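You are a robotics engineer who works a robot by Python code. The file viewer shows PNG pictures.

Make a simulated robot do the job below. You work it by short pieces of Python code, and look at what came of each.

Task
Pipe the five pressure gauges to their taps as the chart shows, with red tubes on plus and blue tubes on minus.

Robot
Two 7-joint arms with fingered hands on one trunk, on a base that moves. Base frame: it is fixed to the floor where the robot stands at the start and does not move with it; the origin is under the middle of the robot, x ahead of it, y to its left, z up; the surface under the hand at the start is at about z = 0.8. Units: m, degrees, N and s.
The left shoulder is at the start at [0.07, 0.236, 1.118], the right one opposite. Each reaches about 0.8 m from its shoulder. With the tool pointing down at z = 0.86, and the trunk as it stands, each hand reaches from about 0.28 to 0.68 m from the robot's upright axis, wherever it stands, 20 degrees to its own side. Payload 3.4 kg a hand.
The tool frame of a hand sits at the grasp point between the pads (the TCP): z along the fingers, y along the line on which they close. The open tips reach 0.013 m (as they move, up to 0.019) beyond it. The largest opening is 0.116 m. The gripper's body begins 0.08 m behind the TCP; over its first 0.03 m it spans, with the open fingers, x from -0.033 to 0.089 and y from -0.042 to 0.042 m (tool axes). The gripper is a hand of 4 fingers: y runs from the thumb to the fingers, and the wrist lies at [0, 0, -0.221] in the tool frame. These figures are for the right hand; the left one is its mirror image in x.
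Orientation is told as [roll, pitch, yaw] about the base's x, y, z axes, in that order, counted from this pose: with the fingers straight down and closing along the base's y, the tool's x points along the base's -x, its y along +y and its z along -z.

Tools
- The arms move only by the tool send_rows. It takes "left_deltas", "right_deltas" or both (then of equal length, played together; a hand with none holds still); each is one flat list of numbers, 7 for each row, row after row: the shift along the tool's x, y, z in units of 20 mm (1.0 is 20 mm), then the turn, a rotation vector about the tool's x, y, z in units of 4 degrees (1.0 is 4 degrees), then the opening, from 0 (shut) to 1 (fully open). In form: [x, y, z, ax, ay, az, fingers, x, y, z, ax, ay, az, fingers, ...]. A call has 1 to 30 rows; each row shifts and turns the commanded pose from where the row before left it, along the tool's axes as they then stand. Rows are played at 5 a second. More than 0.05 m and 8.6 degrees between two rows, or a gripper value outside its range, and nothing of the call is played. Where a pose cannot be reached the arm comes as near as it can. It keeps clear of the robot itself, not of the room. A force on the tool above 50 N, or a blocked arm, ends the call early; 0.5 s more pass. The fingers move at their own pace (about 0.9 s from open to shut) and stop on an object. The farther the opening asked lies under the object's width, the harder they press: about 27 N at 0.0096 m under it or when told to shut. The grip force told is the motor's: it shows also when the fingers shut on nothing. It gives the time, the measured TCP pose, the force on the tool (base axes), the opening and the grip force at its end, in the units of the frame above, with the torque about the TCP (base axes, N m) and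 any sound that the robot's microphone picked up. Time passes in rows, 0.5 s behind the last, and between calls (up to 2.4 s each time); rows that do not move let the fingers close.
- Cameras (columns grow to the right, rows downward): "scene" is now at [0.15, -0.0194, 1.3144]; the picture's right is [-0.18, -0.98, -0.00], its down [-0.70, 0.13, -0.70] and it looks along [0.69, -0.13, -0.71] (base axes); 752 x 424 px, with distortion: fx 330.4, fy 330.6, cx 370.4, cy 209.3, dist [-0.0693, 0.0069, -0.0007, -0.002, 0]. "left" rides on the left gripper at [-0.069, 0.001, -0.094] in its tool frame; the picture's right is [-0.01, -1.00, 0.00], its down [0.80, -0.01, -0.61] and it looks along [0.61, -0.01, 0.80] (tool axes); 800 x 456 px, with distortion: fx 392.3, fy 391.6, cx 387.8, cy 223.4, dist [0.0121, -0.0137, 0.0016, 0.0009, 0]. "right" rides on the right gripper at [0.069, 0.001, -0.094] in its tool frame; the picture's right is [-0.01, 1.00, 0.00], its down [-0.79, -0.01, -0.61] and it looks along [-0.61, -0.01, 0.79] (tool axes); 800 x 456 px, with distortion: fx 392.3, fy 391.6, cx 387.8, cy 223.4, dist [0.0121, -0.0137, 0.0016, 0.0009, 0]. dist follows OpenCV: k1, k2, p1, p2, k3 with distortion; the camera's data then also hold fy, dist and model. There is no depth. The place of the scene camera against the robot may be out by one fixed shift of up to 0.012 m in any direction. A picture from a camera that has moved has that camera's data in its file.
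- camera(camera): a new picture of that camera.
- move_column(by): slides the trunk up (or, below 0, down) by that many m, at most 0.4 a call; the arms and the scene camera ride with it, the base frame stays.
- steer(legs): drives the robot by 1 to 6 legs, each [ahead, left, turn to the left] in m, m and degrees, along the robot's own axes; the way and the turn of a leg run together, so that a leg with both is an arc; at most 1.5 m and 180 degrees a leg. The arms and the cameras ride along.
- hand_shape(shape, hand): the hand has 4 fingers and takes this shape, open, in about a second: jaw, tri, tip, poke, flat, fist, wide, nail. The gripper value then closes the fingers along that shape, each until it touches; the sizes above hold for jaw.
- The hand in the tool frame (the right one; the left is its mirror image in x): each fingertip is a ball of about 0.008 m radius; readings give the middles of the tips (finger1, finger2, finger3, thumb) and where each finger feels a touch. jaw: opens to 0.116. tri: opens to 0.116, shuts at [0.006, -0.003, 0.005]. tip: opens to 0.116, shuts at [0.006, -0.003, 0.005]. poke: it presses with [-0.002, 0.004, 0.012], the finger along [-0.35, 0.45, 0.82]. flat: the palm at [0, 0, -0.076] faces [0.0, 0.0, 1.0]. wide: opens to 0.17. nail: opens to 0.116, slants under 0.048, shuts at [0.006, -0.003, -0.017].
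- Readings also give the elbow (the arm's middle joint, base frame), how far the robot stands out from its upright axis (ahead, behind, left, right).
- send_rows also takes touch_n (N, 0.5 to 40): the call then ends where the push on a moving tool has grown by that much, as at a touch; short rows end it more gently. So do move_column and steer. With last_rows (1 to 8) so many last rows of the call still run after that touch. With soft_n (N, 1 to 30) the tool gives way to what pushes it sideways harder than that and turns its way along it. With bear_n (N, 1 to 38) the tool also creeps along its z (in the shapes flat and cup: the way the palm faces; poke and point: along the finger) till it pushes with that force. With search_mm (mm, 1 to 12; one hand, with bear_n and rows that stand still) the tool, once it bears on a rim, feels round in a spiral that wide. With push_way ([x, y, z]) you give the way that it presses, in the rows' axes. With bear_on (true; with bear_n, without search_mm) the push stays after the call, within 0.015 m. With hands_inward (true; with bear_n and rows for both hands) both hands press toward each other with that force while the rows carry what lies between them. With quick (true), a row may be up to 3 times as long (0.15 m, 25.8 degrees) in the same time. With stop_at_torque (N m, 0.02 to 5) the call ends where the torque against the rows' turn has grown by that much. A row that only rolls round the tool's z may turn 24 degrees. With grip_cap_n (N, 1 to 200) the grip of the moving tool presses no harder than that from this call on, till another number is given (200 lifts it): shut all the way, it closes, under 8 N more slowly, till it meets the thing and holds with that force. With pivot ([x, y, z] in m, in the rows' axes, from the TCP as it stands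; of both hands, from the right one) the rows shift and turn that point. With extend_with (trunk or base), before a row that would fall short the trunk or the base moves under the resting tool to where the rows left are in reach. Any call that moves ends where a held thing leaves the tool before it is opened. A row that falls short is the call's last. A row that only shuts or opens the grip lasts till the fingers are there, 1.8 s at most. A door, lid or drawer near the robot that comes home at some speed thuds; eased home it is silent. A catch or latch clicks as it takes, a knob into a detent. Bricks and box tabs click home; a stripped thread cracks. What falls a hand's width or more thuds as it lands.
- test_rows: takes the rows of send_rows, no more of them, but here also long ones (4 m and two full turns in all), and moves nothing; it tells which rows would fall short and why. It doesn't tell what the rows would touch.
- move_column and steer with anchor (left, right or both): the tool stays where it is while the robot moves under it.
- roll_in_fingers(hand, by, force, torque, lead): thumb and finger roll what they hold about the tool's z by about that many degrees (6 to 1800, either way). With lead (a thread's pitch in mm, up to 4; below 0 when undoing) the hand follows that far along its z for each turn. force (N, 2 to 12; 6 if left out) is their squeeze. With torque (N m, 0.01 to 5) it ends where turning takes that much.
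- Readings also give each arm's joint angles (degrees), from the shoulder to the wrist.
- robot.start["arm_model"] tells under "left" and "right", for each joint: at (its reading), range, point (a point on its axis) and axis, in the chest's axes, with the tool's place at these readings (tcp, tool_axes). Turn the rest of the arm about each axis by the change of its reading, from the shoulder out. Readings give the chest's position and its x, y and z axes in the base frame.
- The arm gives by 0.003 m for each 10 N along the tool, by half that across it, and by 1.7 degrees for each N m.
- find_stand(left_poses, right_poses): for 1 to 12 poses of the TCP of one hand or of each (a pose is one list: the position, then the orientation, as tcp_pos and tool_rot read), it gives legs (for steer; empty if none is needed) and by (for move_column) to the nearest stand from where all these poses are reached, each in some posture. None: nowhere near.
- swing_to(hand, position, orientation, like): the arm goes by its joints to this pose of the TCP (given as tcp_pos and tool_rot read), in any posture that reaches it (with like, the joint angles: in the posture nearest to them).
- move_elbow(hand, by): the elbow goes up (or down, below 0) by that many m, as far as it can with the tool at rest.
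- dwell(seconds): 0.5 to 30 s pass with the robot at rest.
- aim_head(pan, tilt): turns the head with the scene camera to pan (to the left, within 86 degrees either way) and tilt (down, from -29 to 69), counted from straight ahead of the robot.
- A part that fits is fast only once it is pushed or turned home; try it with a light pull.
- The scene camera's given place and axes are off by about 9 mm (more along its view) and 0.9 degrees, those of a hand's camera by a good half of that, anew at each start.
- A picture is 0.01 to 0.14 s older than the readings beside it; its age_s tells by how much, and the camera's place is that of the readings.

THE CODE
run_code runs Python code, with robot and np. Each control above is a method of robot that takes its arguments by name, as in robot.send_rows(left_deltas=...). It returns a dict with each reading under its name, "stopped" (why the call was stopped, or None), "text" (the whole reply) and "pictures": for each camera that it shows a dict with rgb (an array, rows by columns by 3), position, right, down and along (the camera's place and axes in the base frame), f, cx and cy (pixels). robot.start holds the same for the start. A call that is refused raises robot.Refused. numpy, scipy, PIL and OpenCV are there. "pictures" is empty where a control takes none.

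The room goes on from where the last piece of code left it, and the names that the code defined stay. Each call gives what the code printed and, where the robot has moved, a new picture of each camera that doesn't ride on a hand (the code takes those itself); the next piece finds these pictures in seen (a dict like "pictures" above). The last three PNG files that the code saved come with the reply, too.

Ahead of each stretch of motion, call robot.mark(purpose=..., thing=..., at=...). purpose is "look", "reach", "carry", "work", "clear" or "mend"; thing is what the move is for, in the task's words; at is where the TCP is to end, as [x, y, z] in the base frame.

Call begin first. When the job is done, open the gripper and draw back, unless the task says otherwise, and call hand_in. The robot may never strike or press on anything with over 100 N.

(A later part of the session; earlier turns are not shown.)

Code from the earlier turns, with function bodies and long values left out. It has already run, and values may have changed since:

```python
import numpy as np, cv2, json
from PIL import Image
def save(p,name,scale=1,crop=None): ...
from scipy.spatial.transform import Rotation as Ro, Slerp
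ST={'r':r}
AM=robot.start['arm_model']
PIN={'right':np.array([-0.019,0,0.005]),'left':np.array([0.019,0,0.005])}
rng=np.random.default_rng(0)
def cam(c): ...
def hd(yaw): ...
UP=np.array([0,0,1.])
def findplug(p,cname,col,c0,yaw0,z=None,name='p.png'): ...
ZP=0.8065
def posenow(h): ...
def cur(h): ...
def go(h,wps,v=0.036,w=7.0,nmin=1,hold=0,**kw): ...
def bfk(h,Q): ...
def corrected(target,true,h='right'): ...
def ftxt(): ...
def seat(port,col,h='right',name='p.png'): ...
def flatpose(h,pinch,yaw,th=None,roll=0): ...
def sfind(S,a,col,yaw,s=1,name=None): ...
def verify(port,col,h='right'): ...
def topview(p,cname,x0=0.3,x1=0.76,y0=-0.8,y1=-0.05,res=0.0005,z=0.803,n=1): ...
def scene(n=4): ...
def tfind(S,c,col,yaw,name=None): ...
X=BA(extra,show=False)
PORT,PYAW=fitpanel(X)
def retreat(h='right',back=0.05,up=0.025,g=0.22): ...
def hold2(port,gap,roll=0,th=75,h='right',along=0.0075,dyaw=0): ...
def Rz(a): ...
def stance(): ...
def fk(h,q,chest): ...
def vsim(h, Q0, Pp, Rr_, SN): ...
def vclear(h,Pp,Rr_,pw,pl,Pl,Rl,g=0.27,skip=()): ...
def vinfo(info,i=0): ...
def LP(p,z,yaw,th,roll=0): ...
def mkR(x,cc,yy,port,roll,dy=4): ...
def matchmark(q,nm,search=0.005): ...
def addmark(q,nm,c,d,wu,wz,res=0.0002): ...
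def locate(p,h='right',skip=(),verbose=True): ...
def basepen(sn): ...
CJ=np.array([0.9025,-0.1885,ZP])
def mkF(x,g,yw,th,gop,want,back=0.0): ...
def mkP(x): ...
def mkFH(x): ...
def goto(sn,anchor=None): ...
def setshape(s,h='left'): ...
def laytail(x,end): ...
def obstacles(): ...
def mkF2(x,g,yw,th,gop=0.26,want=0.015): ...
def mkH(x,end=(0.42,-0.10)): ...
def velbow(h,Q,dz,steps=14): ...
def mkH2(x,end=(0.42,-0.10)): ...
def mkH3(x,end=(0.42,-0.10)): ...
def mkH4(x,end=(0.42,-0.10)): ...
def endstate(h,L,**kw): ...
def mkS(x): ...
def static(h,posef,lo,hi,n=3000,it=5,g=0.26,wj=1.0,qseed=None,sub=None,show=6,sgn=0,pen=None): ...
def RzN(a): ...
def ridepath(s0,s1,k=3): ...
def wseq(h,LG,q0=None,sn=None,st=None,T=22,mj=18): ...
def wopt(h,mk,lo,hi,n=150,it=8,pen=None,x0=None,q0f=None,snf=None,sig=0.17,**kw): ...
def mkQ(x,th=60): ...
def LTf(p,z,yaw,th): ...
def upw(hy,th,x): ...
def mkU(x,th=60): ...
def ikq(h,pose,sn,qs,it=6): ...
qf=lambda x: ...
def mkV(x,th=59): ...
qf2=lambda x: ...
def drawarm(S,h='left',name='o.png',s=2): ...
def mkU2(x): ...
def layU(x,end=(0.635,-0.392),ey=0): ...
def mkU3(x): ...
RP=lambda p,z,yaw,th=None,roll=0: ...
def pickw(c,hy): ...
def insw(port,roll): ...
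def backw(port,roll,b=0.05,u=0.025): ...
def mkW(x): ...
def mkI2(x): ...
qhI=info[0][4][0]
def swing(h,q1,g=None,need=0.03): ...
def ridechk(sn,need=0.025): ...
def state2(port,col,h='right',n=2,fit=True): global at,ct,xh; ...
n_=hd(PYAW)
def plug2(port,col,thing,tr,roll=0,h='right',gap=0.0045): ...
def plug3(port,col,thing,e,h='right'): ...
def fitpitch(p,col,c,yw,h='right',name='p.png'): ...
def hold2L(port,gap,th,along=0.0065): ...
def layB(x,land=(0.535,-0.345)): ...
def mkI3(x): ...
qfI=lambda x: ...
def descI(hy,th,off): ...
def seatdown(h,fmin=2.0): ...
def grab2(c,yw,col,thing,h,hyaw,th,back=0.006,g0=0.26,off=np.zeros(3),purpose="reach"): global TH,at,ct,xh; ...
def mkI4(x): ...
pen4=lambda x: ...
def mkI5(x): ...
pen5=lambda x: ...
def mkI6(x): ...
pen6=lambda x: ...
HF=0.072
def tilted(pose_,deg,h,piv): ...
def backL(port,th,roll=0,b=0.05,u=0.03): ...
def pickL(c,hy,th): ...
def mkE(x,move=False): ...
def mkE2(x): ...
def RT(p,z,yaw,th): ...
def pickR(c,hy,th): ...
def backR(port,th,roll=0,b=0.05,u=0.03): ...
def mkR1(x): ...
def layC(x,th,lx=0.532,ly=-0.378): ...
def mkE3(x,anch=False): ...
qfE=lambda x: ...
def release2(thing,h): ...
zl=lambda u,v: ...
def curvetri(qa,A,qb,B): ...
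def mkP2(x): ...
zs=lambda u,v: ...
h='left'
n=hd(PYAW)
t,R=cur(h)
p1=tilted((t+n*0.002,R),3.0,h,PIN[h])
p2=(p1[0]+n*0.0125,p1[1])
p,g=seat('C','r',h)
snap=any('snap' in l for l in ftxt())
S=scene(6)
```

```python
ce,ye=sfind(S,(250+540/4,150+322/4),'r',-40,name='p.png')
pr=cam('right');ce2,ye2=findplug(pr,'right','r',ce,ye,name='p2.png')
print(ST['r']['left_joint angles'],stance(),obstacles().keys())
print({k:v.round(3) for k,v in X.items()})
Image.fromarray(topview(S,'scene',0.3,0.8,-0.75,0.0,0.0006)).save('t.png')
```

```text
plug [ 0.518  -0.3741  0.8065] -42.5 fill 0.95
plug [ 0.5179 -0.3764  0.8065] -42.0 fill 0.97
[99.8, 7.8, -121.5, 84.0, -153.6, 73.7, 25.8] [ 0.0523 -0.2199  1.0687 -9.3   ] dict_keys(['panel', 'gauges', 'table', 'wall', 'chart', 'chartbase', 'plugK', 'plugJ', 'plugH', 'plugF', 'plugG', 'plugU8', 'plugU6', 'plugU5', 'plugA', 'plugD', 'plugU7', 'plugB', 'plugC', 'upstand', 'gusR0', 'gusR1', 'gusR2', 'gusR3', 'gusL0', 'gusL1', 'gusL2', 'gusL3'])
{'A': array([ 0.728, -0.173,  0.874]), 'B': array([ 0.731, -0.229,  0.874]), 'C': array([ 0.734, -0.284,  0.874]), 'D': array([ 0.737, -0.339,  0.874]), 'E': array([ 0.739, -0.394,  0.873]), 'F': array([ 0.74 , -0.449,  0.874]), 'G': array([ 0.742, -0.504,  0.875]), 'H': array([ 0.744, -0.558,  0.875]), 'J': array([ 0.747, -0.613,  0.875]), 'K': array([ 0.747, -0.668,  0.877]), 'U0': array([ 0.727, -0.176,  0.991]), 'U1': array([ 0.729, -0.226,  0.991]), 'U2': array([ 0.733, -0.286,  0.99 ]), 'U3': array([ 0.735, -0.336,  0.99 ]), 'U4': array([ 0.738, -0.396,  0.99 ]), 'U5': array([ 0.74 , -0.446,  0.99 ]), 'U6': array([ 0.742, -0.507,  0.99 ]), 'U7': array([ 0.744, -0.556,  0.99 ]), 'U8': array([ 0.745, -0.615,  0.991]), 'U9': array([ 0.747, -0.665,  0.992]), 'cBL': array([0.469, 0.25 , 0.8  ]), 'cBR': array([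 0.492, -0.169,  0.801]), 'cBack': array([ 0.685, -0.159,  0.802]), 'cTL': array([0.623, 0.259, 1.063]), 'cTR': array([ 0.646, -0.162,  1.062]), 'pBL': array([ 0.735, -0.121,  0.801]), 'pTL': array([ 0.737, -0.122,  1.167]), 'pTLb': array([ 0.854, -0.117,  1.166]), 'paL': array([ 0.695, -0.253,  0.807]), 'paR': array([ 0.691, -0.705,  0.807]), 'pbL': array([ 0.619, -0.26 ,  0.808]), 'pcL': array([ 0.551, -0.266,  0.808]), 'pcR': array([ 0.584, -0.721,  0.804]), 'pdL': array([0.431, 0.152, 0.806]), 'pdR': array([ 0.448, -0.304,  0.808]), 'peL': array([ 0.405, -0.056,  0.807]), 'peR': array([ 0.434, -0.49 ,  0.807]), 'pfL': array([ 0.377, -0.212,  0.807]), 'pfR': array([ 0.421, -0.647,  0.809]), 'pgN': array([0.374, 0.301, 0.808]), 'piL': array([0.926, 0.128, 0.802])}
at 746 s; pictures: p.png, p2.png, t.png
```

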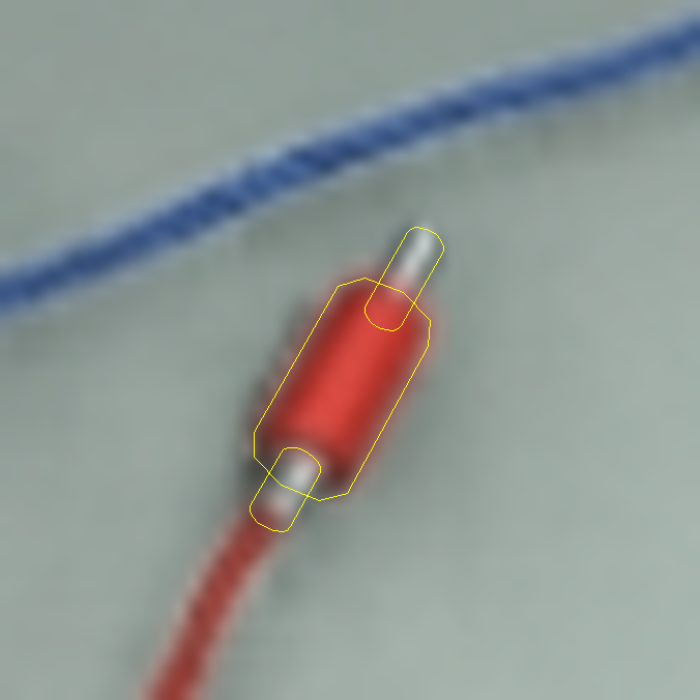

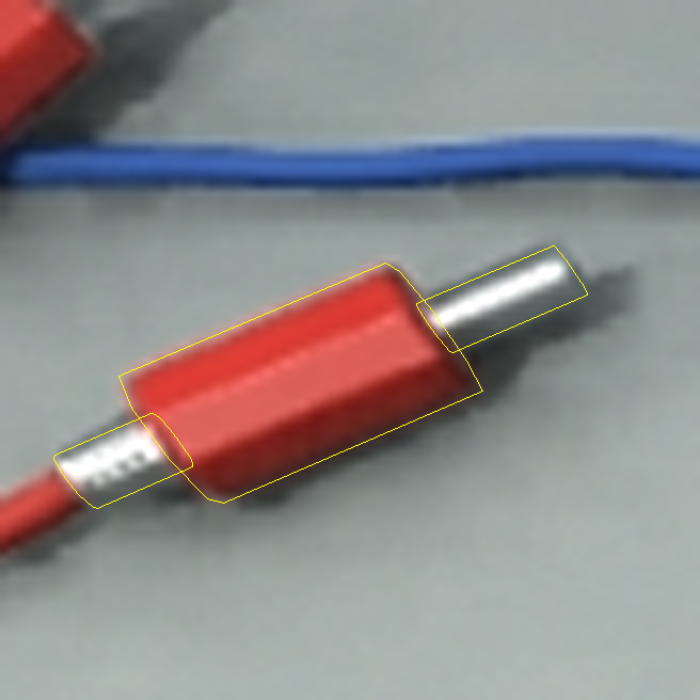

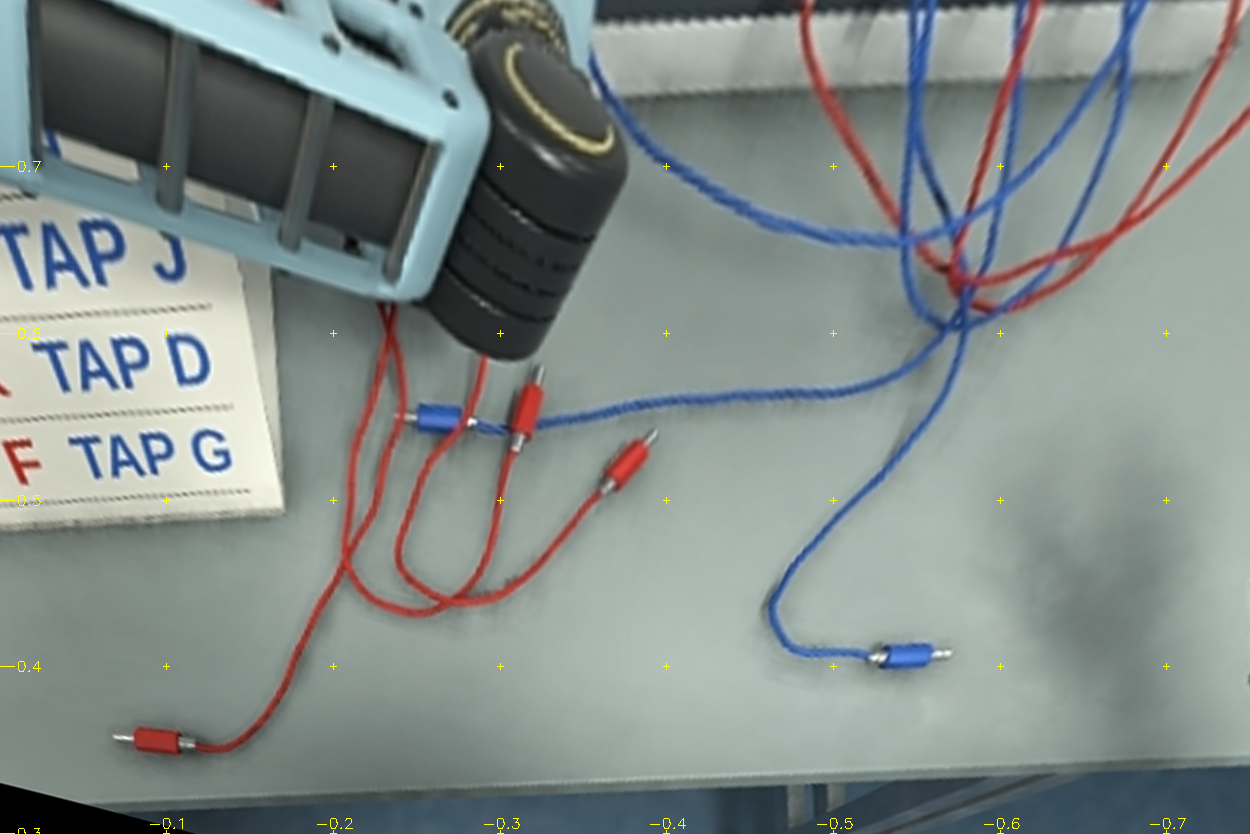

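```python
CE=np.array([0.518,-0.3752,ZP]);YE=-42.2
h='left'
def legsU0(x,st=None):
    th,roll,mx,my,mz,mr,dth=x[:7];sn=x[7:11]
    L=[('rows',backL('C',72,0,0.05,0.03),{'g':0.22,'skip':('panel',)})]
    L+=[('rows',pickL(CE,YE,th),{'g':0.26})]
    L+=[('rows',[LP(CE[:2]-0.006*hd(YE)[:2],ZP+0.05,YE,th)],{'g':0})]
    L+=[('to',sn,{'g':0})] if st=='to' else [('anch',sn,{'g':0})] if st=='anch' else []
    L+=[('rows',[LP((mx,my),mz,-15,th,mr),hold2('U0',0.03,roll,th+dth,h='left',along=0.006)],{'g':0})]
    L+=[('rows',[hold2('U0',-0.0133,roll,th+dth,h='left',along=0.006)],{'g':0,'skip':('panel',)})]
    L+=[('rows',backL('U0',th+dth,roll,0.04,0.03),{'g':0.22,'skip':('panel',)})]
    return L
s0=stance()
lo=[64,35,0.5,-0.36,0.9,0,0,-0.05,-0.4,1.0,-35];hi=[70,100,0.66,-0.22,1.0,70,1e-3,0.15,-0.1,1.3,10]
xa=wopt(h,lambda x:legsU0(x),lo,hi,n=120,it=6)
xb=wopt(h,lambda x:legsU0(x,'anch'),lo,hi,n=150,it=8)
```

```text
score -261.4 x [64.0, 96.832, 0.52, -0.36, 0.9, 0.0, 0.001, 0.097, -0.159, 1.18, 6.915]
  marg 10 err 0.0000 spd 8 len 1 [104, 9, -118, 96, -149, 83, 26] {}
  marg 0 err 0.0505 spd 9 len 8 [100, 13, -126, 117, -164, 59, 26] {'table': 0.031}
  marg 0 err 0.0113 spd 4 len 2 [109, 14, -124, 120, -164, 56, 26] {'table': 0.023}
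  marg 1 err 0.0000 spd 8 len 17 [121, -12, -145, 89, -124, 96, -47] {'chart': 0.028}
  marg 0 err 0.0010 spd 9 len 1 [117, -11, -147, 79, -127, 90, -52] {'gauges': 0.022, 'chart': 0.029}
  marg 0 err 0.0000 spd 4 len 1 [118, -15, -143, 81, -124, 96, -51] {'gauges': 0.017, 'chart': 0.033}
score -267.4 x [64.0, 90.301, 0.599, -0.24, 0.906, 44.882, 0.001, 0.115, -0.221, 1.028, -5.897]
  marg 10 err 0.0000 spd 8 len 1 [104, 9, -118, 96, -149, 83, 26] {}
  marg 0 err 0.0505 spd 9 len 8 [100, 13, -126, 117, -164, 59, 26] {'table': 0.031}
  marg 0 err 0.0113 spd 4 len 2 [109, 14, -124, 120, -164, 56, 26] {'table': 0.023}
  marg 0 err 0.0000 spd 0 len 4 [113, 10, -116, 128, -155, 64, 24] {}
  marg 9 err 0.0000 spd 6 len 14 [134, -13, -136, 100, -115, 97, -42] {'chart': 0.024}
  marg 6 err 0.0000 spd 7 len 1 [131, -13, -140, 92, -118, 92, -45] {'gauges': 0.017, 'chart': 0.025}
  marg 5 err 0.0000 spd 3 len 1 [132, -17, -134, 93, -114, 98, -45] {'gauges': 0.012, 'chart': 0.032}
at 746 s; pictures: none, as the robot has not moved
```

```python
s0=stance()
print('left pick, here');static('left',lambda x:LP(CE[:2]-0.006*hd(YE)[:2],ZP+.0015,YE,x[4]),[*(s0-1e-4),64],[*(s0+1e-4),68],n=1500,it=4,show=3)
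print('left pick, column free');static('left',lambda x:LP(CE[:2]-0.006*hd(YE)[:2],ZP+.0015,YE,x[4]),[s0[0],s0[1],1.0,s0[3],64],[s0[0]+1e-4,s0[1]+1e-4,1.4,s0[3]+1e-4,68],n=1500,it=4,show=3)
print('left pick, free');static('left',lambda x:LP(CE[:2]-0.006*hd(YE)[:2],ZP+.0015,YE,x[4]),[-0.1,-0.5,1.0,-40,64],[0.15,-0.1,1.4,10,68],n=2000,it=5,show=4,sgn=1)
print('left U0');static('left',lambda x:hold2('U0',-0.0133,x[5],x[4],h='left',along=0.006),[-0.1,-0.5,1.0,-40,64,30],[0.15,-0.1,1.4,10,68,100],n=2000,it=5,show=4,sgn=1)
print('right pick');static('right',lambda x:RP(CE[:2]-0.006*hd(YE)[:2],ZP+.0015,YE,x[4]),[-0.1,-0.5,1.0,-40,64],[0.15,0.1,1.4,20,68],n=2000,it=5,show=4)
print('right U0');static('right',lambda x:hold2('U0',-0.0133,x[5],x[4],h='right',along=0.006),[-0.1,-0.5,1.0,-40,64,30],[0.15,0.1,1.4,20,68,100],n=2000,it=5,show=4)
print(AM['left']['range'])
```

```text
left pick, here
53.9 [0.052, -0.22, 1.069, -9.3, 64.012] [43, 25, -75, 116, -2, -60, 148] m 24 {'table': -0.0} elbow [0.35 0.06 0.88]
53.8 [0.052, -0.22, 1.069, -9.3, 64.126] [43, 25, -75, 116, -2, -60, 148] m 23 {'table': 0.0} elbow [0.35 0.06 0.88]
53.8 [0.052, -0.22, 1.069, -9.3, 64.0] [43, 25, -74, 116, -2, -60, 148] m 24 {'table': -0.0} elbow [0.35 0.06 0.88]
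left pick, column free
55.0 [0.052, -0.22, 1.182, -9.3, 66.934] [0, 5, -42, 100, -15, -31, 109] m 27 {'table': 0.025} elbow [0.18 0.   0.91]
55.0 [0.052, -0.22, 1.187, -9.3, 64.0] [13, 15, -57, 100, -18, -39, 131] m 37 {'table': 0.031} elbow [0.24 0.04 0.93]
55.0 [0.052, -0.22, 1.14, -9.3, 64.901] [5, 8, -47, 107, -12, -43, 113] m 31 {'table': 0.029} elbow [0.21 0.01 0.87]
left pick, free
55.0 [-0.043, -0.427, 1.096, 10.0, 65.065] [37, 28, -56, 97, -135, 32, -90] m 29 {'table': 0.029} elbow [ 0.13 -0.05  0.9 ]
55.0 [0.131, -0.5, 1.347, -25.136, 66.777] [19, 60, -109, 91, 96, 64, 58] m 37 {'table': 0.026} elbow [ 0.43 -0.13  1.19]
55.0 [-0.088, -0.434, 1.052, -3.574, 67.506] [21, 30, -26, 105, -132, 42, -100] m 31 {'table': 0.024} elbow [ 0.11 -0.08  0.84]
55.0 [0.132, -0.495, 1.367, -21.634, 66.905] [20, 55, -108, 85, 95, 61, 59] m 38 {'table': 0.026} elbow [ 0.41 -0.13  1.2 ]
left U0
27.6 [-0.017, -0.413, 1.203, -8.712, 68.0, 93.442] [32, 23, -37, 76, 125, 60, -95] m 38 {'panel': 0.003, 'gauges': 0.013, 'chart': 0.024} elbow [ 0.25 -0.12  1.  ]
27.6 [-0.069, -0.353, 1.153, -24.214, 68.0, 92.407] [32, 36, -31, 83, 136, 69, -99] m 27 {'panel': 0.003, 'gauges': 0.012, 'chart': 0.024} elbow [ 0.28 -0.09  0.97]
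27.6 [-0.051, -0.223, 1.161, -31.806, 68.0, 88.812] [27, 11, -11, 81, 113, 67, -107] m 34 {'panel': 0.003, 'gauges': 0.01, 'chart': 0.024} elbow [ 0.28 -0.09  0.93]
27.6 [0.019, -0.432, 1.177, -14.783, 68.0, 85.977] [16, 33, -22, 101, 134, 65, -100] m 29 {'panel': 0.003, 'gauges': 0.008, 'chart': 0.024} elbow [ 0.27 -0.11  0.96]
right pick
55.0 [-0.081, 0.086, 1.046, -11.044, 64.619] [27, 2, -2, 89, -32, -61, 125] m 25 {'table': 0.03} elbow [ 0.09 -0.2   0.82]
55.0 [0.004, -0.074, 1.0, -11.852, 68.0] [18, 3, -30, 114, -45, -87, 137] m 25 {'table': 0.014} elbow [ 0.13 -0.34  0.75]
55.0 [-0.085, -0.075, 1.247, 20.0, 68.0] [-6, 14, -1, 88, 125, 62, -2] m 37 {'table': 0.023} elbow [ 0.08 -0.33  0.98]
55.0 [-0.003, 0.1, 1.078, -13.835, 67.036] [12, 14, -9, 103, -28, -61, 134] m 36 {'table': 0.025} elbow [ 0.07 -0.22  0.82]
right U0
27.6 [0.15, 0.1, 1.163, -31.122, 68.0, 90.415] [33, 10, -30, 78, -88, 31, -65] m 33 {'panel': 0.003, 'gauges': 0.011, 'chart': 0.024} elbow [ 0.21 -0.25  0.95]
27.6 [0.005, 0.051, 1.098, -5.906, 68.0, 77.316] [37, 7, 1, 79, -125, 44, -54] m 30 {'panel': 0.003, 'gauges': 0.003, 'chart': 0.023} elbow [ 0.23 -0.24  0.9 ]
27.6 [0.047, 0.071, 1.259, 10.804, 68.0, 80.516] [0, 25, 13, 88, -80, 27, -84] m 47 {'panel': 0.003, 'gauges': 0.005, 'chart': 0.023} elbow [ 0.21 -0.26  1.01]
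27.6 [0.025, -0.149, 1.37, 16.818, 68.0, 76.484] [41, 40, -83, 69, -71, -41, -50] m 63 {'panel': 0.003, 'gauges': 0.003, 'chart': 0.022} elbow [ 0.35 -0.46  1.2 ]
[[-66.0, 170.0], [-23.0, 147.0], [-147.0, 147.0], [2.0, 144.0], [-164.0, 164.0], [-115.0, 115.0], [-172.0, 172.0]]
at 746 s; pictures: none, as the robot has not moved
```

```python
def HP(h,p,z,yaw,th,roll=0): return flatpose(h,[p[0],p[1],z],yaw,th,roll)
def pickH(h,c,hy,th): return [HP(h,c[:2]-0.014*hd(hy)[:2],ZP+0.06,hy,th-3),HP(h,c[:2]-0.006*hd(hy)[:2],ZP+.0015,hy,th)]
def backH(h,port,th,roll=0,b=0.05,u=0.03):
    t,R=hold2(port,-0.0133,roll,th,h=h);a=hd(PYAW);upv=Ro.from_rotvec(a*np.radians(roll)).apply(UP);return [(t-a*b+upv*u,R)]
def joblegs(h,c,yw,port,x):
    th,roll,mx,my,mz,mf,mr,dz=x[4:12];pk=pickH(h,c,yw,th)
    L=[('rows',[pk[1]],{'g':0.26}),('rows',[HP(h,c[:2]-0.006*hd(yw)[:2],ZP+0.04,yw,th),HP(h,(mx,my),mz,yw+(PYAW-yw)*mf,th,roll*mr),hold2(port,0.03,roll,th+1,h=h,along=0.006)],{'g':0}),
       ('rows',[hold2(port,-0.0133,roll,th+1,h=h,along=0.006)],{'g':0,'skip':('panel','gauges')}),('rows',backH(h,port,th+1,roll,0.04,0.025),{'g':0.22,'skip':('panel','gauges')})]
    return pk[0],L
def jobopt(h,mk,lo,hi,n=400,it=9,pen=None,qseed=None,x0=None,show=3,wb=20,s0=None,sig=0.15,**kw):
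    lo=np.array(lo,float);hi=np.array(hi,float);rg=np.array(AM[h]['range']);Xs=rng.uniform(lo,hi,(n,len(lo)));s0=stance() if s0 is None else s0
    if x0 is not None: Xs[:n*3//4]=np.clip(x0+rng.normal(0,sig*.5,(n*3//4,len(lo)))*(hi-lo),lo,hi);Xs[0]=x0
    Q0=rng.uniform(rg[:,0]*.8+10,rg[:,1]*.8,(n,7)) if qseed is None else np.clip(np.array(qseed)+rng.normal(0,14,(n,7)),rg[:,0],rg[:,1])
    if qseed is not None: Q0[0]=qseed
    for k in range(it):
        M=[mk(x) for x in Xs];Pp=np.array([m[0][0] for m in M])[:,None].repeat(6,1);Rr=np.array([m[0][1] for m in M])[:,None].repeat(6,1)
        Q,E,*_=vsim(h,Q0,Pp,Rr,Xs[:,:4]);Q=Q[:,-1];E=E[:,-1]
        sc,info=wseq(h,[m[1] for m in M],q0=Q,sn=Xs[:,:4],**kw);d=Xs[:,:4]-s0
        sc=sc-E*3000-np.array([basepen(x) for x in Xs])*3000-wb*(np.hypot(d[:,0],d[:,1])+0.5*abs(d[:,2])+0.004*abs(d[:,3]))
        if pen: sc=sc-np.array([pen(x) for x in Xs])
        o=np.argsort(-sc)
        if k<it-1:
            ne=max(8,n//12);el=o[:ne];j=el[rng.integers(0,ne,n)];j[:ne]=el;nz=(np.arange(n)>=ne)[:,None];f=0.15**(k/max(it-2,1))
            Xs=np.clip(Xs[j]+nz*rng.normal(0,1,(n,len(lo)))*(rng.random((n,len(lo)))<0.6)*(hi-lo)*sig*f,lo,hi);Q0=np.clip(Q[j]+nz*rng.normal(0,14*f,(n,7)),rg[:,0],rg[:,1])
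    i=o[0];print(h,'score',sc[i].round(1),'x',[round(float(v),3) for v in Xs[i]],'q0',Q[i].round().astype(int).tolist());vinfo(info,i);return Xs[i],Q[i]
import time
t0=time.time();RES={}
lo=[-0.12,-0.6,1.0,-40,64,50,0.5,-0.38,0.88,0.2,0,0];hi=[0.16,0.15,1.42,25,68,100,0.66,-0.22,1.0,1,1,1]
for k in range(2):
    RES['L',k]=jobopt('left',lambda x:joblegs('left',CE,YE,'U0',x),lo,hi)
    print(time.time()-t0)
RES['R',0]=jobopt('right',lambda x:joblegs('right',CE,YE,'U0',x),lo,hi)
```

```text
left score -2.7 x [0.058, -0.221, 1.163, -8.846, 66.481, 92.238, 0.66, -0.272, 0.989, 0.79, 0.71, 0.677] q0 [10, 12, -50, 115, -9, -53, 117]
  marg 29 err 0.0000 spd 9 len 1 [5, 11, -50, 104, -16, -37, 121] {'table': 0.026, 'self': 0.032}
  marg 18 err 0.0000 spd 9 len 15 [40, 8, -62, 86, -52, -94, 79] {'chart': 0.024, 'self': 0.022}
  marg 20 err 0.0000 spd 9 len 1 [44, 6, -60, 76, -50, -88, 82] {'chart': 0.024}
  marg 20 err 0.0000 spd 4 len 1 [41, 3, -63, 80, -52, -94, 80] {'chart': 0.026}
88.96986556053162
left score -2.7 x [0.026, -0.219, 1.112, -9.469, 64.979, 100.0, 0.529, -0.265, 0.907, 0.548, 0.791, 0.611] q0 [12, 2, -40, 115, -2, -62, 102]
  marg 24 err 0.0000 spd 9 len 1 [6, 3, -40, 107, -5, -46, 103] {'table': 0.029, 'self': 0.021}
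  marg 21 err 0.0000 spd 7 len 17 [40, 3, -52, 81, -59, -87, 66] {'table': 0.009, 'chart': 0.029, 'self': 0.017}
  marg 24 err 0.0000 spd 10 len 1 [46, 1, -50, 70, -57, -82, 70] {'table': 0.034, 'chart': 0.027}
  marg 21 err 0.0000 spd 4 len 1 [43, -1, -53, 75, -60, -88, 68] {'chart': 0.028}
180.7273724079132
right score -5.6 x [0.011, -0.129, 1.225, -9.379, 64.252, 86.629, 0.552, -0.297, 0.883, 0.678, 0.961, 0.374] q0 [80, 18, -122, 97, 23, -96, -137]
  marg 19 err 0.0000 spd 9 len 1 [71, 12, -125, 84, 18, -91, -133] {'table': 0.03}
  marg 20 err 0.0000 spd 9 len 19 [75, 19, -112, 73, -55, -35, -37] {'chart': 0.022}
  marg 34 err 0.0000 spd 16 len 1 [74, 11, -111, 56, -65, -29, -24] {'chart': 0.022}
  marg 34 err 0.0000 spd 15 len 1 [76, 22, -112, 73, -59, -34, -33] {'chart': 0.03}
at 746 s; pictures: none, as the robot has not moved
```

```python
CD,YD=tfind(S,(0.406,-0.545),'b',-90,name=None)
lo=[-0.12,-0.75,1.0,-45,64,-30,0.48,-0.7,0.88,0.2,0,0];hi=[0.18,-0.2,1.42,25,68,30,0.66,-0.5,1.0,1,1,1]
RES['9',0]=jobopt('left',lambda x:joblegs('left',CD,YD,'U9',x),lo,hi,n=300,it=8,qseed=[20,12,-55,100,-15,-45,140],wb=10)
RES['9',1]=jobopt('left',lambda x:joblegs('left',CD,YD,'U9',x),lo,hi,n=400,it=8,wb=10)
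```

```text
plug [ 0.4047 -0.54    0.8065] -87.1 fill 0.89
left score -6.2 x [0.034, -0.598, 1.182, -9.423, 64.472, -2.253, 0.66, -0.676, 0.982, 0.34, 0.722, 0.424] q0 [-1, 75, -33, 124, 121, -33, 13]
  marg 20 err 0.0000 spd 7 len 1 [-3, 63, -35, 113, 121, -36, 0] {'table': 0.03}
  marg 18 err 0.0000 spd 15 len 18 [45, 2, -49, 84, -19, -78, 151] {'gauges': 0.029}
  marg 21 err 0.0000 spd 10 len 1 [50, 0, -47, 73, -17, -71, 150] {}
  marg 21 err 0.0000 spd 10 len 1 [48, 1, -47, 85, -18, -80, 148] {}
left score -5.3 x [0.101, -0.422, 1.299, -21.639, 67.622, -24.869, 0.491, -0.612, 0.924, 0.432, 0.982, 0.421] q0 [55, 49, -121, 114, -72, -23, -149]
  marg 23 err 0.0000 spd 15 len 1 [48, 40, -121, 96, -92, -29, -128] {'table': 0.024}
  marg 21 err 0.0000 spd 13 len 14 [53, 0, -82, 65, -18, -78, -148] {'gauges': 0.031}
  marg 21 err 0.0000 spd 8 len 1 [56, -1, -80, 56, -16, -70, -148] {}
  marg 20 err 0.0000 spd 14 len 1 [54, 3, -81, 72, -16, -81, -151] {}
at 746 s; pictures: none, as the robot has not moved
```

```python
lo9=[-0.12,-0.6,1.0,-50,64,-30,0.48,-0.7,0.88,0.2,0,0];hi9=[0.2,-0.1,1.42,25,68,30,0.66,-0.5,1.0,1,1,1]
RES['9R']=jobopt('right',lambda x:joblegs('right',CD,YD,'U9',x),lo9,hi9,n=400,it=8,wb=10)
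lo=[0.0,-0.5,1.1,-28,64,50,0.5,-0.38,0.88,0.2,0,0];hi=[0.14,-0.4,1.36,-8,68,100,0.66,-0.22,1.0,1,1,1]
RES['L',2]=jobopt('left',lambda x:joblegs('left',CE,YE,'U0',x),lo,hi,n=400,it=8,s0=RES['9',1][0][:4])
```

```text
right score -5.6 x [0.2, -0.121, 1.408, -3.962, 64.061, 3.494, 0.518, -0.589, 0.897, 0.985, 0.227, 0.511] q0 [-22, 25, -31, 93, -42, -97, -142]
  marg 18 err 0.0000 spd 16 len 1 [-13, 18, -33, 70, -45, -89, -133] {'table': 0.031}
  marg 20 err 0.0000 spd 15 len 19 [15, 72, -56, 70, -132, -21, -56] {'gauges': 0.029}
  marg 20 err 0.0000 spd 10 len 1 [28, 65, -64, 61, -143, -19, -45] {}
  marg 20 err 0.0000 spd 12 len 1 [15, 76, -55, 75, -130, -19, -56] {}
left score -1.8 x [0.096, -0.423, 1.299, -23.175, 66.68, 89.235, 0.545, -0.248, 0.881, 0.516, 0.524, 0.379] q0 [-14, 68, -54, 121, 114, 38, 23]
  marg 23 err 0.0000 spd 11 len 1 [-11, 56, -56, 104, 96, 36, 36] {'table': 0.026}
  marg 23 err 0.0000 spd 12 len 15 [-2, 54, -43, 109, 128, 91, -68] {'chart': 0.021}
  marg 23 err 0.0000 spd 6 len 1 [3, 52, -42, 102, 130, 85, -68] {'chart': 0.022}
  marg 22 err 0.0000 spd 5 len 1 [1, 49, -45, 107, 126, 92, -71] {'chart': 0.025}
at 746 s; pictures: none, as the robot has not moved
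```

```python
s0=stance();e4=1e-4
lo=[s0[0],s0[1],1.1,s0[3],64,70,0.5,-0.38,0.88,0.2,0,0];hi=[s0[0]+e4,s0[1]+e4,1.26,s0[3]+e4,68,95,0.66,-0.22,1.0,1,1,1]
x0=np.clip(RES['L',0][0],lo,hi)
xU,qU=jobopt('left',lambda x:joblegs('left',CE,YE,'U0',x),lo,hi,n=200,it=7,qseed=RES['L',0][1],x0=x0,wb=3,mj=22)
def swingchk(h,q0,q1,sn,g=0.26,n=25):
    QQ=np.array([np.array(q0)+(np.array(q1)-np.array(q0))*s for s in np.linspace(0,1,n)]);x,R,pl,_=bfk(h,QQ);sn=np.array(sn);D=Rz(sn[3]);xw=x@D.T+sn[:3];pw=pl@D.T+sn[:3]
    C=vclear(h,xw,D@R,pw,pl,x,R,g);print({k:round(float(v.min()),3) for k,v in C.items() if v.min()<0.1})
    for i in range(0,n,3): print('  tcp',xw[i].round(3),'z',(D@R[i])[:,2].round(2),'elbow',pw[i,3].round(2))
sc,info=wseq('left',[[('rows',backL('C',72,0,0.07,0.04),{'g':0.22})]]);vinfo(info);qb=info[0][4][0]
qh=ikq('left',HP('left',CE[:2]-0.02*hd(YE)[:2],ZP+0.09,YE,xU[4]-3),xU[:4],qU);print(qh.round())
swingchk('left',qb,qh,xU[:4])
```

```text
left score -1.6 x [0.052, -0.22, 1.131, -9.3, 67.138, 86.745, 0.639, -0.221, 0.958, 0.747, 0.677, 0.447] q0 [7, 6, -45, 118, -7, -57, 107]
  marg 26 err 0.0000 spd 9 len 1 [2, 6, -44, 108, -12, -40, 110] {'table': 0.025, 'self': 0.022}
  marg 22 err 0.0000 spd 7 len 14 [36, 4, -52, 90, -56, -90, 74] {'table': 0.013, 'chart': 0.02, 'self': 0.014}
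  marg 25 err 0.0000 spd 8 len 1 [41, 2, -49, 80, -54, -84, 77] {'chart': 0.02}
  marg 23 err 0.0000 spd 4 len 1 [38, 0, -53, 84, -57, -90, 75] {'chart': 0.025}
  marg 10 err 0.0000 spd 8 len 2 [106, 9, -117, 100, -148, 87, 27] {'panel': 0.006}
[  9.   5. -44. 122.  -6. -63. 106.]
{'panel': 0.077, 'gauges': 0.064, 'table': 0.012, 'chart': 0.069, 'self': 0.015}
  tcp [ 0.644 -0.287  0.996] z [ 0.95  0.04 -0.31] elbow [ 0.42 -0.02  1.19]
  tcp [ 0.516 -0.372  0.872] z [ 0.56 -0.26 -0.79] elbow [ 0.43 -0.03  1.14]
  tcp [ 0.354 -0.448  0.859] z [-0.02 -0.57 -0.82] elbow [ 0.43 -0.03  1.09]
  tcp [ 0.241 -0.5    0.949] z [-0.42 -0.79 -0.44] elbow [ 0.41 -0.03  1.04]
  tcp [ 0.231 -0.519  1.075] z [-0.43 -0.9   0.1 ] elbow [ 0.39 -0.03  0.99]
  tcp [ 0.315 -0.505  1.156] z [-0.06 -0.89  0.45] elbow [ 0.36 -0.03  0.94]
  tcp [ 0.431 -0.466  1.144] z [ 0.43 -0.8   0.42] elbow [ 0.32 -0.02  0.91]
  tcp [ 0.509 -0.416  1.047] z [ 0.72 -0.69  0.05] elbow [ 0.27 -0.01  0.88]
  tcp [ 0.506 -0.364  0.916] z [ 0.67 -0.6  -0.44] elbow [ 0.22 -0.    0.86]
at 746 s; pictures: none, as the robot has not moved
```

```python
lo=[-0.05,-0.3,1.1,-30,64,60,0.5,-0.38,0.88,0.2,0,0];hi=[0.2,0.05,1.42,20,68,100,0.66,-0.2,1.0,1,1,1]
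RES['R',1]=jobopt('right',lambda x:joblegs('right',CE,YE,'U0',x),lo,hi,n=300,it=8,qseed=RES['R',0][1],wb=8,mj=22)
RES['R',2]=jobopt('right',lambda x:joblegs('right',CE,YE,'U0',x),lo,hi,n=300,it=8,qseed=[0,20,-30,100,-30,-80,-140],wb=8,mj=22)
RES['R',3]=jobopt('right',lambda x:joblegs('right',CE,YE,'U0',x),lo,hi,n=400,it=8,wb=8,mj=22)
for sn in ([0.05,-0.22,1.25,-9.3],):
    p_,R_,pts,_=fk('left',np.array(qhI,float),np.array(sn));print(p_,R_[:,2],pts[3])
```

```text
right score -3.8 x [0.083, -0.097, 1.347, -9.173, 65.615, 88.184, 0.648, -0.359, 0.932, 0.905, 0.356, 0.004] q0 [38, 29, -97, 89, -17, -93, -147]
  marg 22 err 0.0000 spd 14 len 1 [34, 19, -98, 68, -21, -85, -139] {'table': 0.028}
  marg 25 err 0.0000 spd 13 len 16 [40, 24, -83, 69, -94, -31, -32] {'chart': 0.022}
  marg 40 err 0.0000 spd 14 len 1 [46, 17, -86, 55, -100, -31, -19] {'chart': 0.022}
  marg 40 err 0.0000 spd 12 len 1 [41, 27, -84, 70, -97, -32, -27] {'chart': 0.027}
right score -4.2 x [0.074, -0.122, 1.379, 9.493, 65.957, 87.506, 0.659, -0.316, 0.901, 0.48, 0.674, 0.959] q0 [7, 34, -63, 90, -35, -92, -149]
  marg 22 err 0.0000 spd 15 len 1 [8, 25, -65, 68, -39, -84, -140] {'table': 0.027}
  marg 26 err 0.0000 spd 14 len 15 [23, 38, -68, 78, -92, -39, -38] {'chart': 0.021}
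  marg 57 err 0.0000 spd 9 len 1 [29, 34, -69, 67, -95, -37, -31] {'chart': 0.022}
  marg 57 err 0.0000 spd 9 len 1 [23, 42, -68, 78, -93, -40, -34] {'chart': 0.027}
right score -3.8 x [0.07, -0.085, 1.341, -9.093, 67.786, 88.388, 0.572, -0.303, 0.911, 0.823, 0.313, 0.297] q0 [42, 29, -100, 88, -15, -93, -145]
  marg 22 err 0.0000 spd 15 len 1 [37, 19, -102, 66, -19, -85, -137] {'table': 0.024}
  marg 25 err 0.0000 spd 13 len 16 [47, 25, -93, 69, -83, -37, -32] {'chart': 0.021}
  marg 39 err 0.0000 spd 14 len 1 [51, 16, -95, 54, -89, -35, -21] {'chart': 0.021}
  marg 40 err 0.0000 spd 13 len 1 [49, 27, -94, 69, -86, -37, -28] {'chart': 0.023}
[0.5344 0.3664 1.0945] [ 0.1898  0.7013 -0.6872] [0.1943 0.2754 1.245 ]
at 746 s; pictures: none, as the robot has not moved
```

```python
print(CJ,HF)
pj=lambda x:LP(CJ[:2]+0.02*n_[:2]+0.003*hd(92)[:2],ZP+0.002,x[4],x[5])
xj,qj=static('left',pj,[0.15,-0.25,1.05,-45,-100,25],[0.34,0.1,1.4,0,-70,60],n=3000,it=6,g=0.5,sgn=1,show=5)
xj2,qj2=static('left',pj,[0.15,-0.25,1.05,-45,-100,25],[0.34,0.1,1.4,0,-70,60],n=3000,it=6,g=0.5,sgn=-1,show=3)
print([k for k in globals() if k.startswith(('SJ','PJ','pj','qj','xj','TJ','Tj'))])
```

```text
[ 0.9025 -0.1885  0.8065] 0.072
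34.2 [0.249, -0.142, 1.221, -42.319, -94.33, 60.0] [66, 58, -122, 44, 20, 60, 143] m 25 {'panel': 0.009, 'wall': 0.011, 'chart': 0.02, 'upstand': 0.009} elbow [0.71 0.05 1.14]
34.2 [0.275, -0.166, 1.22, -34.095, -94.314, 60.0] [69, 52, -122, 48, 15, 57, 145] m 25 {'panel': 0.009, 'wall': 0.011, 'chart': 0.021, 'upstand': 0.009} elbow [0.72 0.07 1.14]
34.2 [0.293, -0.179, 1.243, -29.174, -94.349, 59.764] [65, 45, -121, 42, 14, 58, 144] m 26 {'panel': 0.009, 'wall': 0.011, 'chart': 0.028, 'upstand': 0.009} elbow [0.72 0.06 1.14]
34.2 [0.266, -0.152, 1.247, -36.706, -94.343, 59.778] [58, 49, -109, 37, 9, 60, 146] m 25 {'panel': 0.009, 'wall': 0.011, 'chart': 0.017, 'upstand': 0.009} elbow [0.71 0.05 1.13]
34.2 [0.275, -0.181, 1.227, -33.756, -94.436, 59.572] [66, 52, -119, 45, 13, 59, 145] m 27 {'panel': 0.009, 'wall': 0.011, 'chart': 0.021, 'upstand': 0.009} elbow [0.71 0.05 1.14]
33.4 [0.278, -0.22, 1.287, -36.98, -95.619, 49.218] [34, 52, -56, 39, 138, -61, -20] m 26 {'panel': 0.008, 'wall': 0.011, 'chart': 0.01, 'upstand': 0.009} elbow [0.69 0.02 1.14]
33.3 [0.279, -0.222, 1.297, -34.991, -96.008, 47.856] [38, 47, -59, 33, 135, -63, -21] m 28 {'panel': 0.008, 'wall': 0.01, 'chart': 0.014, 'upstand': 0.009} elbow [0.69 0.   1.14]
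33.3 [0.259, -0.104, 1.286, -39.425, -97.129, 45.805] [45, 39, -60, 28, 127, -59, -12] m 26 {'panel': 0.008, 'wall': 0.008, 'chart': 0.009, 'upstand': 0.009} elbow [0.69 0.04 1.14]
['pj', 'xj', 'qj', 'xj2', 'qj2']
at 746 s; pictures: none, as the robot has not moved
```

```python
snJ=np.array([0.275,-0.17,1.225,-34]);qg=ikq('left',pj([0,0,0,0,-94.3,60]),snJ,qj);print(qg.round())
L=[('rows',[LP((0.925,-0.08),ZP+0.02,-94,60),LP((0.92,-0.0),0.87,-94,58)],{'g':0.5}),('rows',[LP((0.90,0.03),1.02,-90,55)],{'g':0.5})]
sc,info=wseq('left',[L],q0=qg,sn=snJ);vinfo(info);qhJ=info[-1][4][0]
snU=np.array([0.083,-0.097,1.347,-9.2])
swingchk('left',qb,qhJ,[s0[0],s0[1],1.347,s0[3]])
swingchk('left',qb,qhI,[s0[0],s0[1],1.347,s0[3]])
```

```text
[  68.   52. -123.   46.   16.   58.  144.]
  marg 20 err 0.0000 spd 5 len 5 [74, 72, -126, 46, 7, 75, 143] {'panel': 0.01, 'wall': 0.005, 'chart': 0.023, 'upstand': 0.002}
  marg 0 err 0.0209 spd 12 len 4 [97, 100, -107, 75, -33, 76, 172] {'wall': 0.009, 'upstand': 0.027}
{'panel': 0.025, 'gauges': 0.025, 'chart': 0.016, 'gus': 0.064}
  tcp [ 0.644 -0.287  1.212] z [ 0.95  0.04 -0.31] elbow [ 0.42 -0.02  1.41]
  tcp [ 0.675 -0.181  1.178] z [ 0.8   0.27 -0.54] elbow [0.42 0.03 1.4 ]
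  tcp [ 0.674 -0.087  1.143] z [ 0.55  0.38 -0.75] elbow [0.41 0.09 1.4 ]
  tcp [ 0.651 -0.013  1.114] z [ 0.27  0.33 -0.9 ] elbow [0.4  0.14 1.38]
  tcp [0.62  0.042 1.096] z [ 0.04  0.15 -0.99] elbow [0.37 0.18 1.37]
  tcp [0.59  0.081 1.092] z [-0.08 -0.12 -0.99] elbow [0.33 0.22 1.36]
  tcp [0.569 0.117 1.102] z [-0.06 -0.4  -0.91] elbow [0.28 0.25 1.35]
  tcp [0.555 0.159 1.126] z [ 0.1  -0.63 -0.77] elbow [0.23 0.27 1.34]
  tcp [0.539 0.217 1.16 ] z [ 0.34 -0.74 -0.57] elbow [0.18 0.28 1.34]
{'panel': 0.032, 'gauges': 0.066}
  tcp [ 0.644 -0.287  1.212] z [ 0.95  0.04 -0.31] elbow [ 0.42 -0.02  1.41]
  tcp [ 0.68  -0.209  1.219] z [ 0.92  0.18 -0.36] elbow [0.42 0.03 1.4 ]
  tcp [ 0.703 -0.125  1.221] z [ 0.86  0.31 -0.41] elbow [0.42 0.08 1.4 ]
  tcp [ 0.712 -0.037  1.22 ] z [ 0.78  0.43 -0.46] elbow [0.4  0.13 1.39]
  tcp [0.706 0.052 1.217] z [ 0.68  0.52 -0.52] elbow [0.37 0.17 1.38]
  tcp [0.685 0.14  1.211] z [ 0.56  0.6  -0.57] elbow [0.34 0.21 1.37]
  tcp [0.649 0.223 1.204] z [ 0.44  0.65 -0.61] elbow [0.29 0.24 1.36]
  tcp [0.599 0.299 1.198] z [ 0.32  0.69 -0.65] elbow [0.25 0.26 1.35]
  tcp [0.537 0.367 1.191] z [ 0.19  0.7  -0.69] elbow [0.2  0.28 1.34]
at 746 s; pictures: none, as the robot has not moved
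```

```python
xU,qU=RES['R',1];snU=xU[:4].copy()
qr=np.array(ST['r']['right_joint angles']);print(qr)
hv=HP('right',CE[:2]-0.02*hd(YE)[:2],ZP+0.09,YE,xU[4]-3);qh=ikq('right',hv,snU,qU);print(qh.round())
swingchk('right',qr,qh,snU)
def mkR(x):
    hov,L=joblegs('right',CE,YE,'U0',xU)
    return [('rows',[HP('right',x[:2],x[2],x[3],x[4],x[5]),hov],{'g':0.26})]+L
xr=wopt('right',mkR,[0.35,-0.6,0.95,-60,20,-40],[0.6,-0.3,1.2,40,75,40],n=100,it=6,sn=snU)
```

```text
[  28.6  135.3  -65.3  136.8 -111.2  -26.4  -64.5]
[  40.   31.  -96.   97.  -16.  -97. -150.]
{}
  tcp [ 0.426 -0.534  1.219] z [ 0.91  0.2  -0.37] elbow [ 0.01 -0.54  1.51]
  tcp [ 0.458 -0.534  1.22 ] z [ 0.97  0.2  -0.14] elbow [ 0.02 -0.57  1.46]
  tcp [ 0.487 -0.544  1.208] z [0.99 0.11 0.03] elbow [ 0.04 -0.6   1.41]
  tcp [ 0.51  -0.553  1.178] z [ 0.99 -0.06  0.12] elbow [ 0.07 -0.61  1.35]
  tcp [ 0.528 -0.552  1.129] z [ 0.97 -0.24  0.1 ] elbow [ 0.11 -0.61  1.3 ]
  tcp [ 0.539 -0.533  1.069] z [ 0.92 -0.39  0.  ] elbow [ 0.14 -0.6   1.25]
  tcp [ 0.54  -0.492  1.007] z [ 0.85 -0.5  -0.15] elbow [ 0.18 -0.57  1.21]
  tcp [ 0.529 -0.434  0.953] z [ 0.76 -0.57 -0.32] elbow [ 0.22 -0.53  1.18]
  tcp [ 0.506 -0.365  0.916] z [ 0.66 -0.6  -0.46] elbow [ 0.25 -0.48  1.15]
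score -8.2 x [0.374, -0.6, 1.149, 34.941, 75.0, -23.086]
  marg 11 err 0.0000 spd 16 len 16 [36, 28, -94, 89, -19, -92, -148] {}
  marg 22 err 0.0000 spd 14 len 1 [32, 19, -96, 68, -23, -85, -140] {'table': 0.028}
  marg 25 err 0.0000 spd 13 len 16 [38, 24, -80, 69, -97, -30, -31] {'chart': 0.022}
  marg 40 err 0.0000 spd 14 len 1 [44, 17, -84, 55, -102, -30, -19] {'chart': 0.022}
  marg 40 err 0.0000 spd 12 len 1 [40, 27, -82, 70, -99, -31, -26] {'chart': 0.027}
at 746 s; pictures: none, as the robot has not moved
```

```python
release2("red tube's plug in tap C",'left')
w=retreat('left',0.07,0.04);go('left',w,v=0.02)
robot.mark(purpose="clear",thing="left arm away from the panel",at=[0.54,0.37,1.19])
s0=stance();s1=np.array([s0[0],s0[1],snU[2],s0[3]])
if ridechk(s1):
    goto(s1)
    if swing('left',qhI,need=0.025):
        robot.mark(purpose="reach",thing="free plug of the red tube from tap C",at=list(hv[0]))
        if ridechk(snU): goto(snU)
```

```text
left t 748.2 p [0.715, -0.2864, 0.8932] rot [-1.3, -71.9, 3.1] F [0.2, 0.1, -1.0] w 0.0255 gf 0.1 q [99.9, 7.8, -121.5, 84.6, -153.6, 74.3, 25.9] stop None []
left t 749.8 p [0.6403, -0.2869, 0.9344] rot [-1.4, -71.9, 3.1] F [-0.2, -0.7, -0.7] w 0.0295 gf 0.1 q [106.1, 10.8, -117.2, 103.0, -149.5, 87.8, 27.6] stop None []
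left {}
right {}
column None 4.0
stance [ 0.051 -0.221  1.343 -9.3  ]
{'panel': 0.034, 'gauges': 0.066}
None [100.5, 97.8, -100.9, 106.1, -138.2, 91.9, 1.9]
left {}
right {}
steer None 2.2000000000000455 []
stance [ 0.085 -0.099  1.348 -9.3  ]
at 759 s; pictures: scene
```

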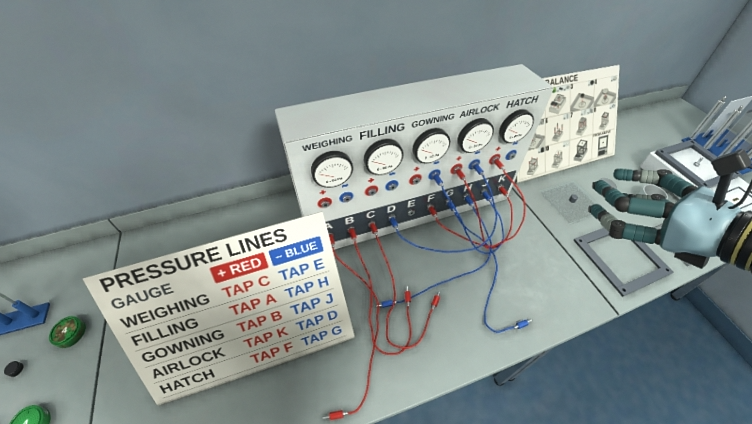

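```python
h='right';S=scene(4);c1,y1=tfind(S,CE,'r',YE,name=None)
qh=ikq('right',hv,stance(),qU);print(qh.round())
robot.mark(purpose="reach",thing="free plug of the red tube from tap C",at=list(hv[0]))
if swing('right',qh):
    p=cam(h);c,yw=findplug(p,h,'r',CE,YE);save(p,'r.png',1.5);print(fitpitch(p,'r',c,yw,h,name=None))
```

```text
plug [ 0.5183 -0.3745  0.8065] -43.8 fill 0.98
[  39.   31.  -96.   97.  -16.  -97. -150.]
{}
None [38.7, 31.1, -95.5, 97.0, -17.4, -97.4, -150.1]
plug [ 0.5213 -0.3753  0.8065] -42.7 fill 0.99
x,y,yaw,pitch [  0.5211  -0.3752 -42.7871   7.9263] 0.99
[  0.5211  -0.3752 -42.7871   7.9263]
at 763 s; pictures: scene, p.png, r.png
```

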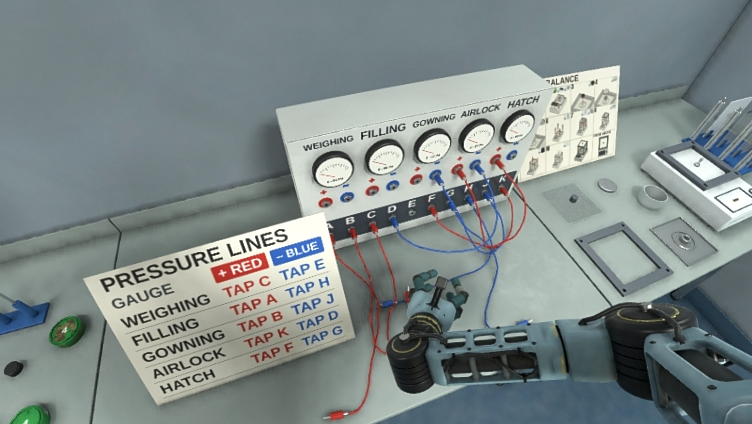

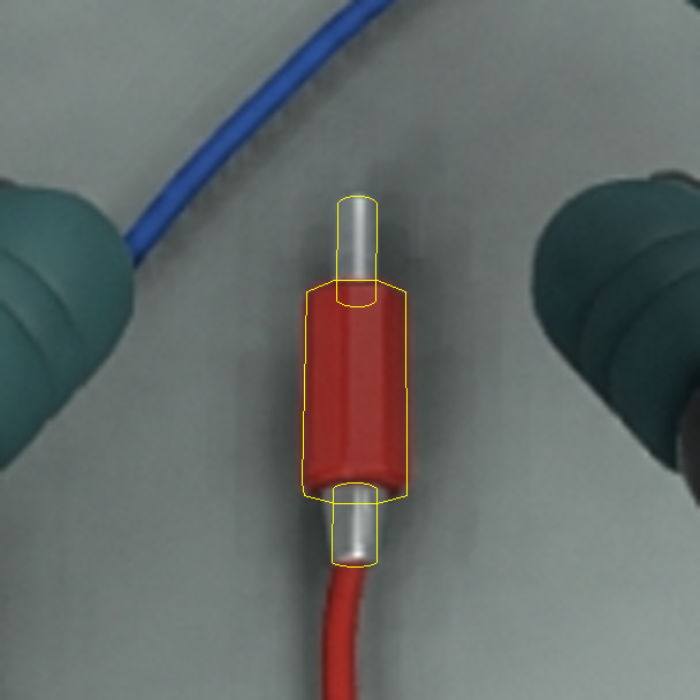

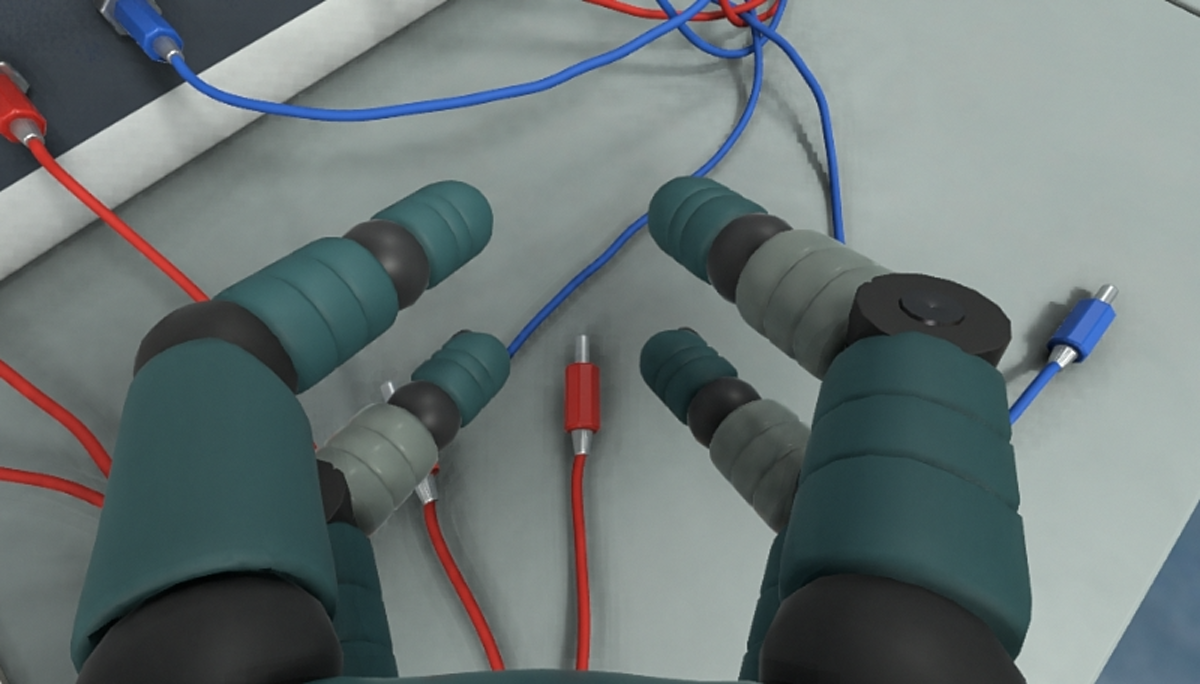

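```python
TH=66;tr=posenow(h);g=c-0.0075*hd(yw)
tg=corrected(flatpose(h,[g[0],g[1],ZP+0.022],yw,66),tr,h)
go(h,[(tg[0],tg[1],0.22)],v=0.02)
p=cam(h);c,yw=findplug(p,h,'r',c,yw);save(p,'r.png',1.5);print(fitpitch(p,'r',c,yw,h,name=None))
```

```text
right t 764.8 p [0.5177, -0.3744, 0.8468] rot [0.8, 65.9, 138.0] F [-0.5, 0.7, 1.4] w 0.026 gf 0.0 q [34.6, 22.2, -97.6, 74.8, -21.6, -89.0, -142.1] stop None []
plug [ 0.5205 -0.3754  0.8065] -42.6 fill 0.98
x,y,yaw,pitch [  0.5204  -0.3754 -42.6225   2.414 ] 0.98
[  0.5204  -0.3754 -42.6225   2.414 ]
at 765 s; pictures: scene, p.png, r.png
```

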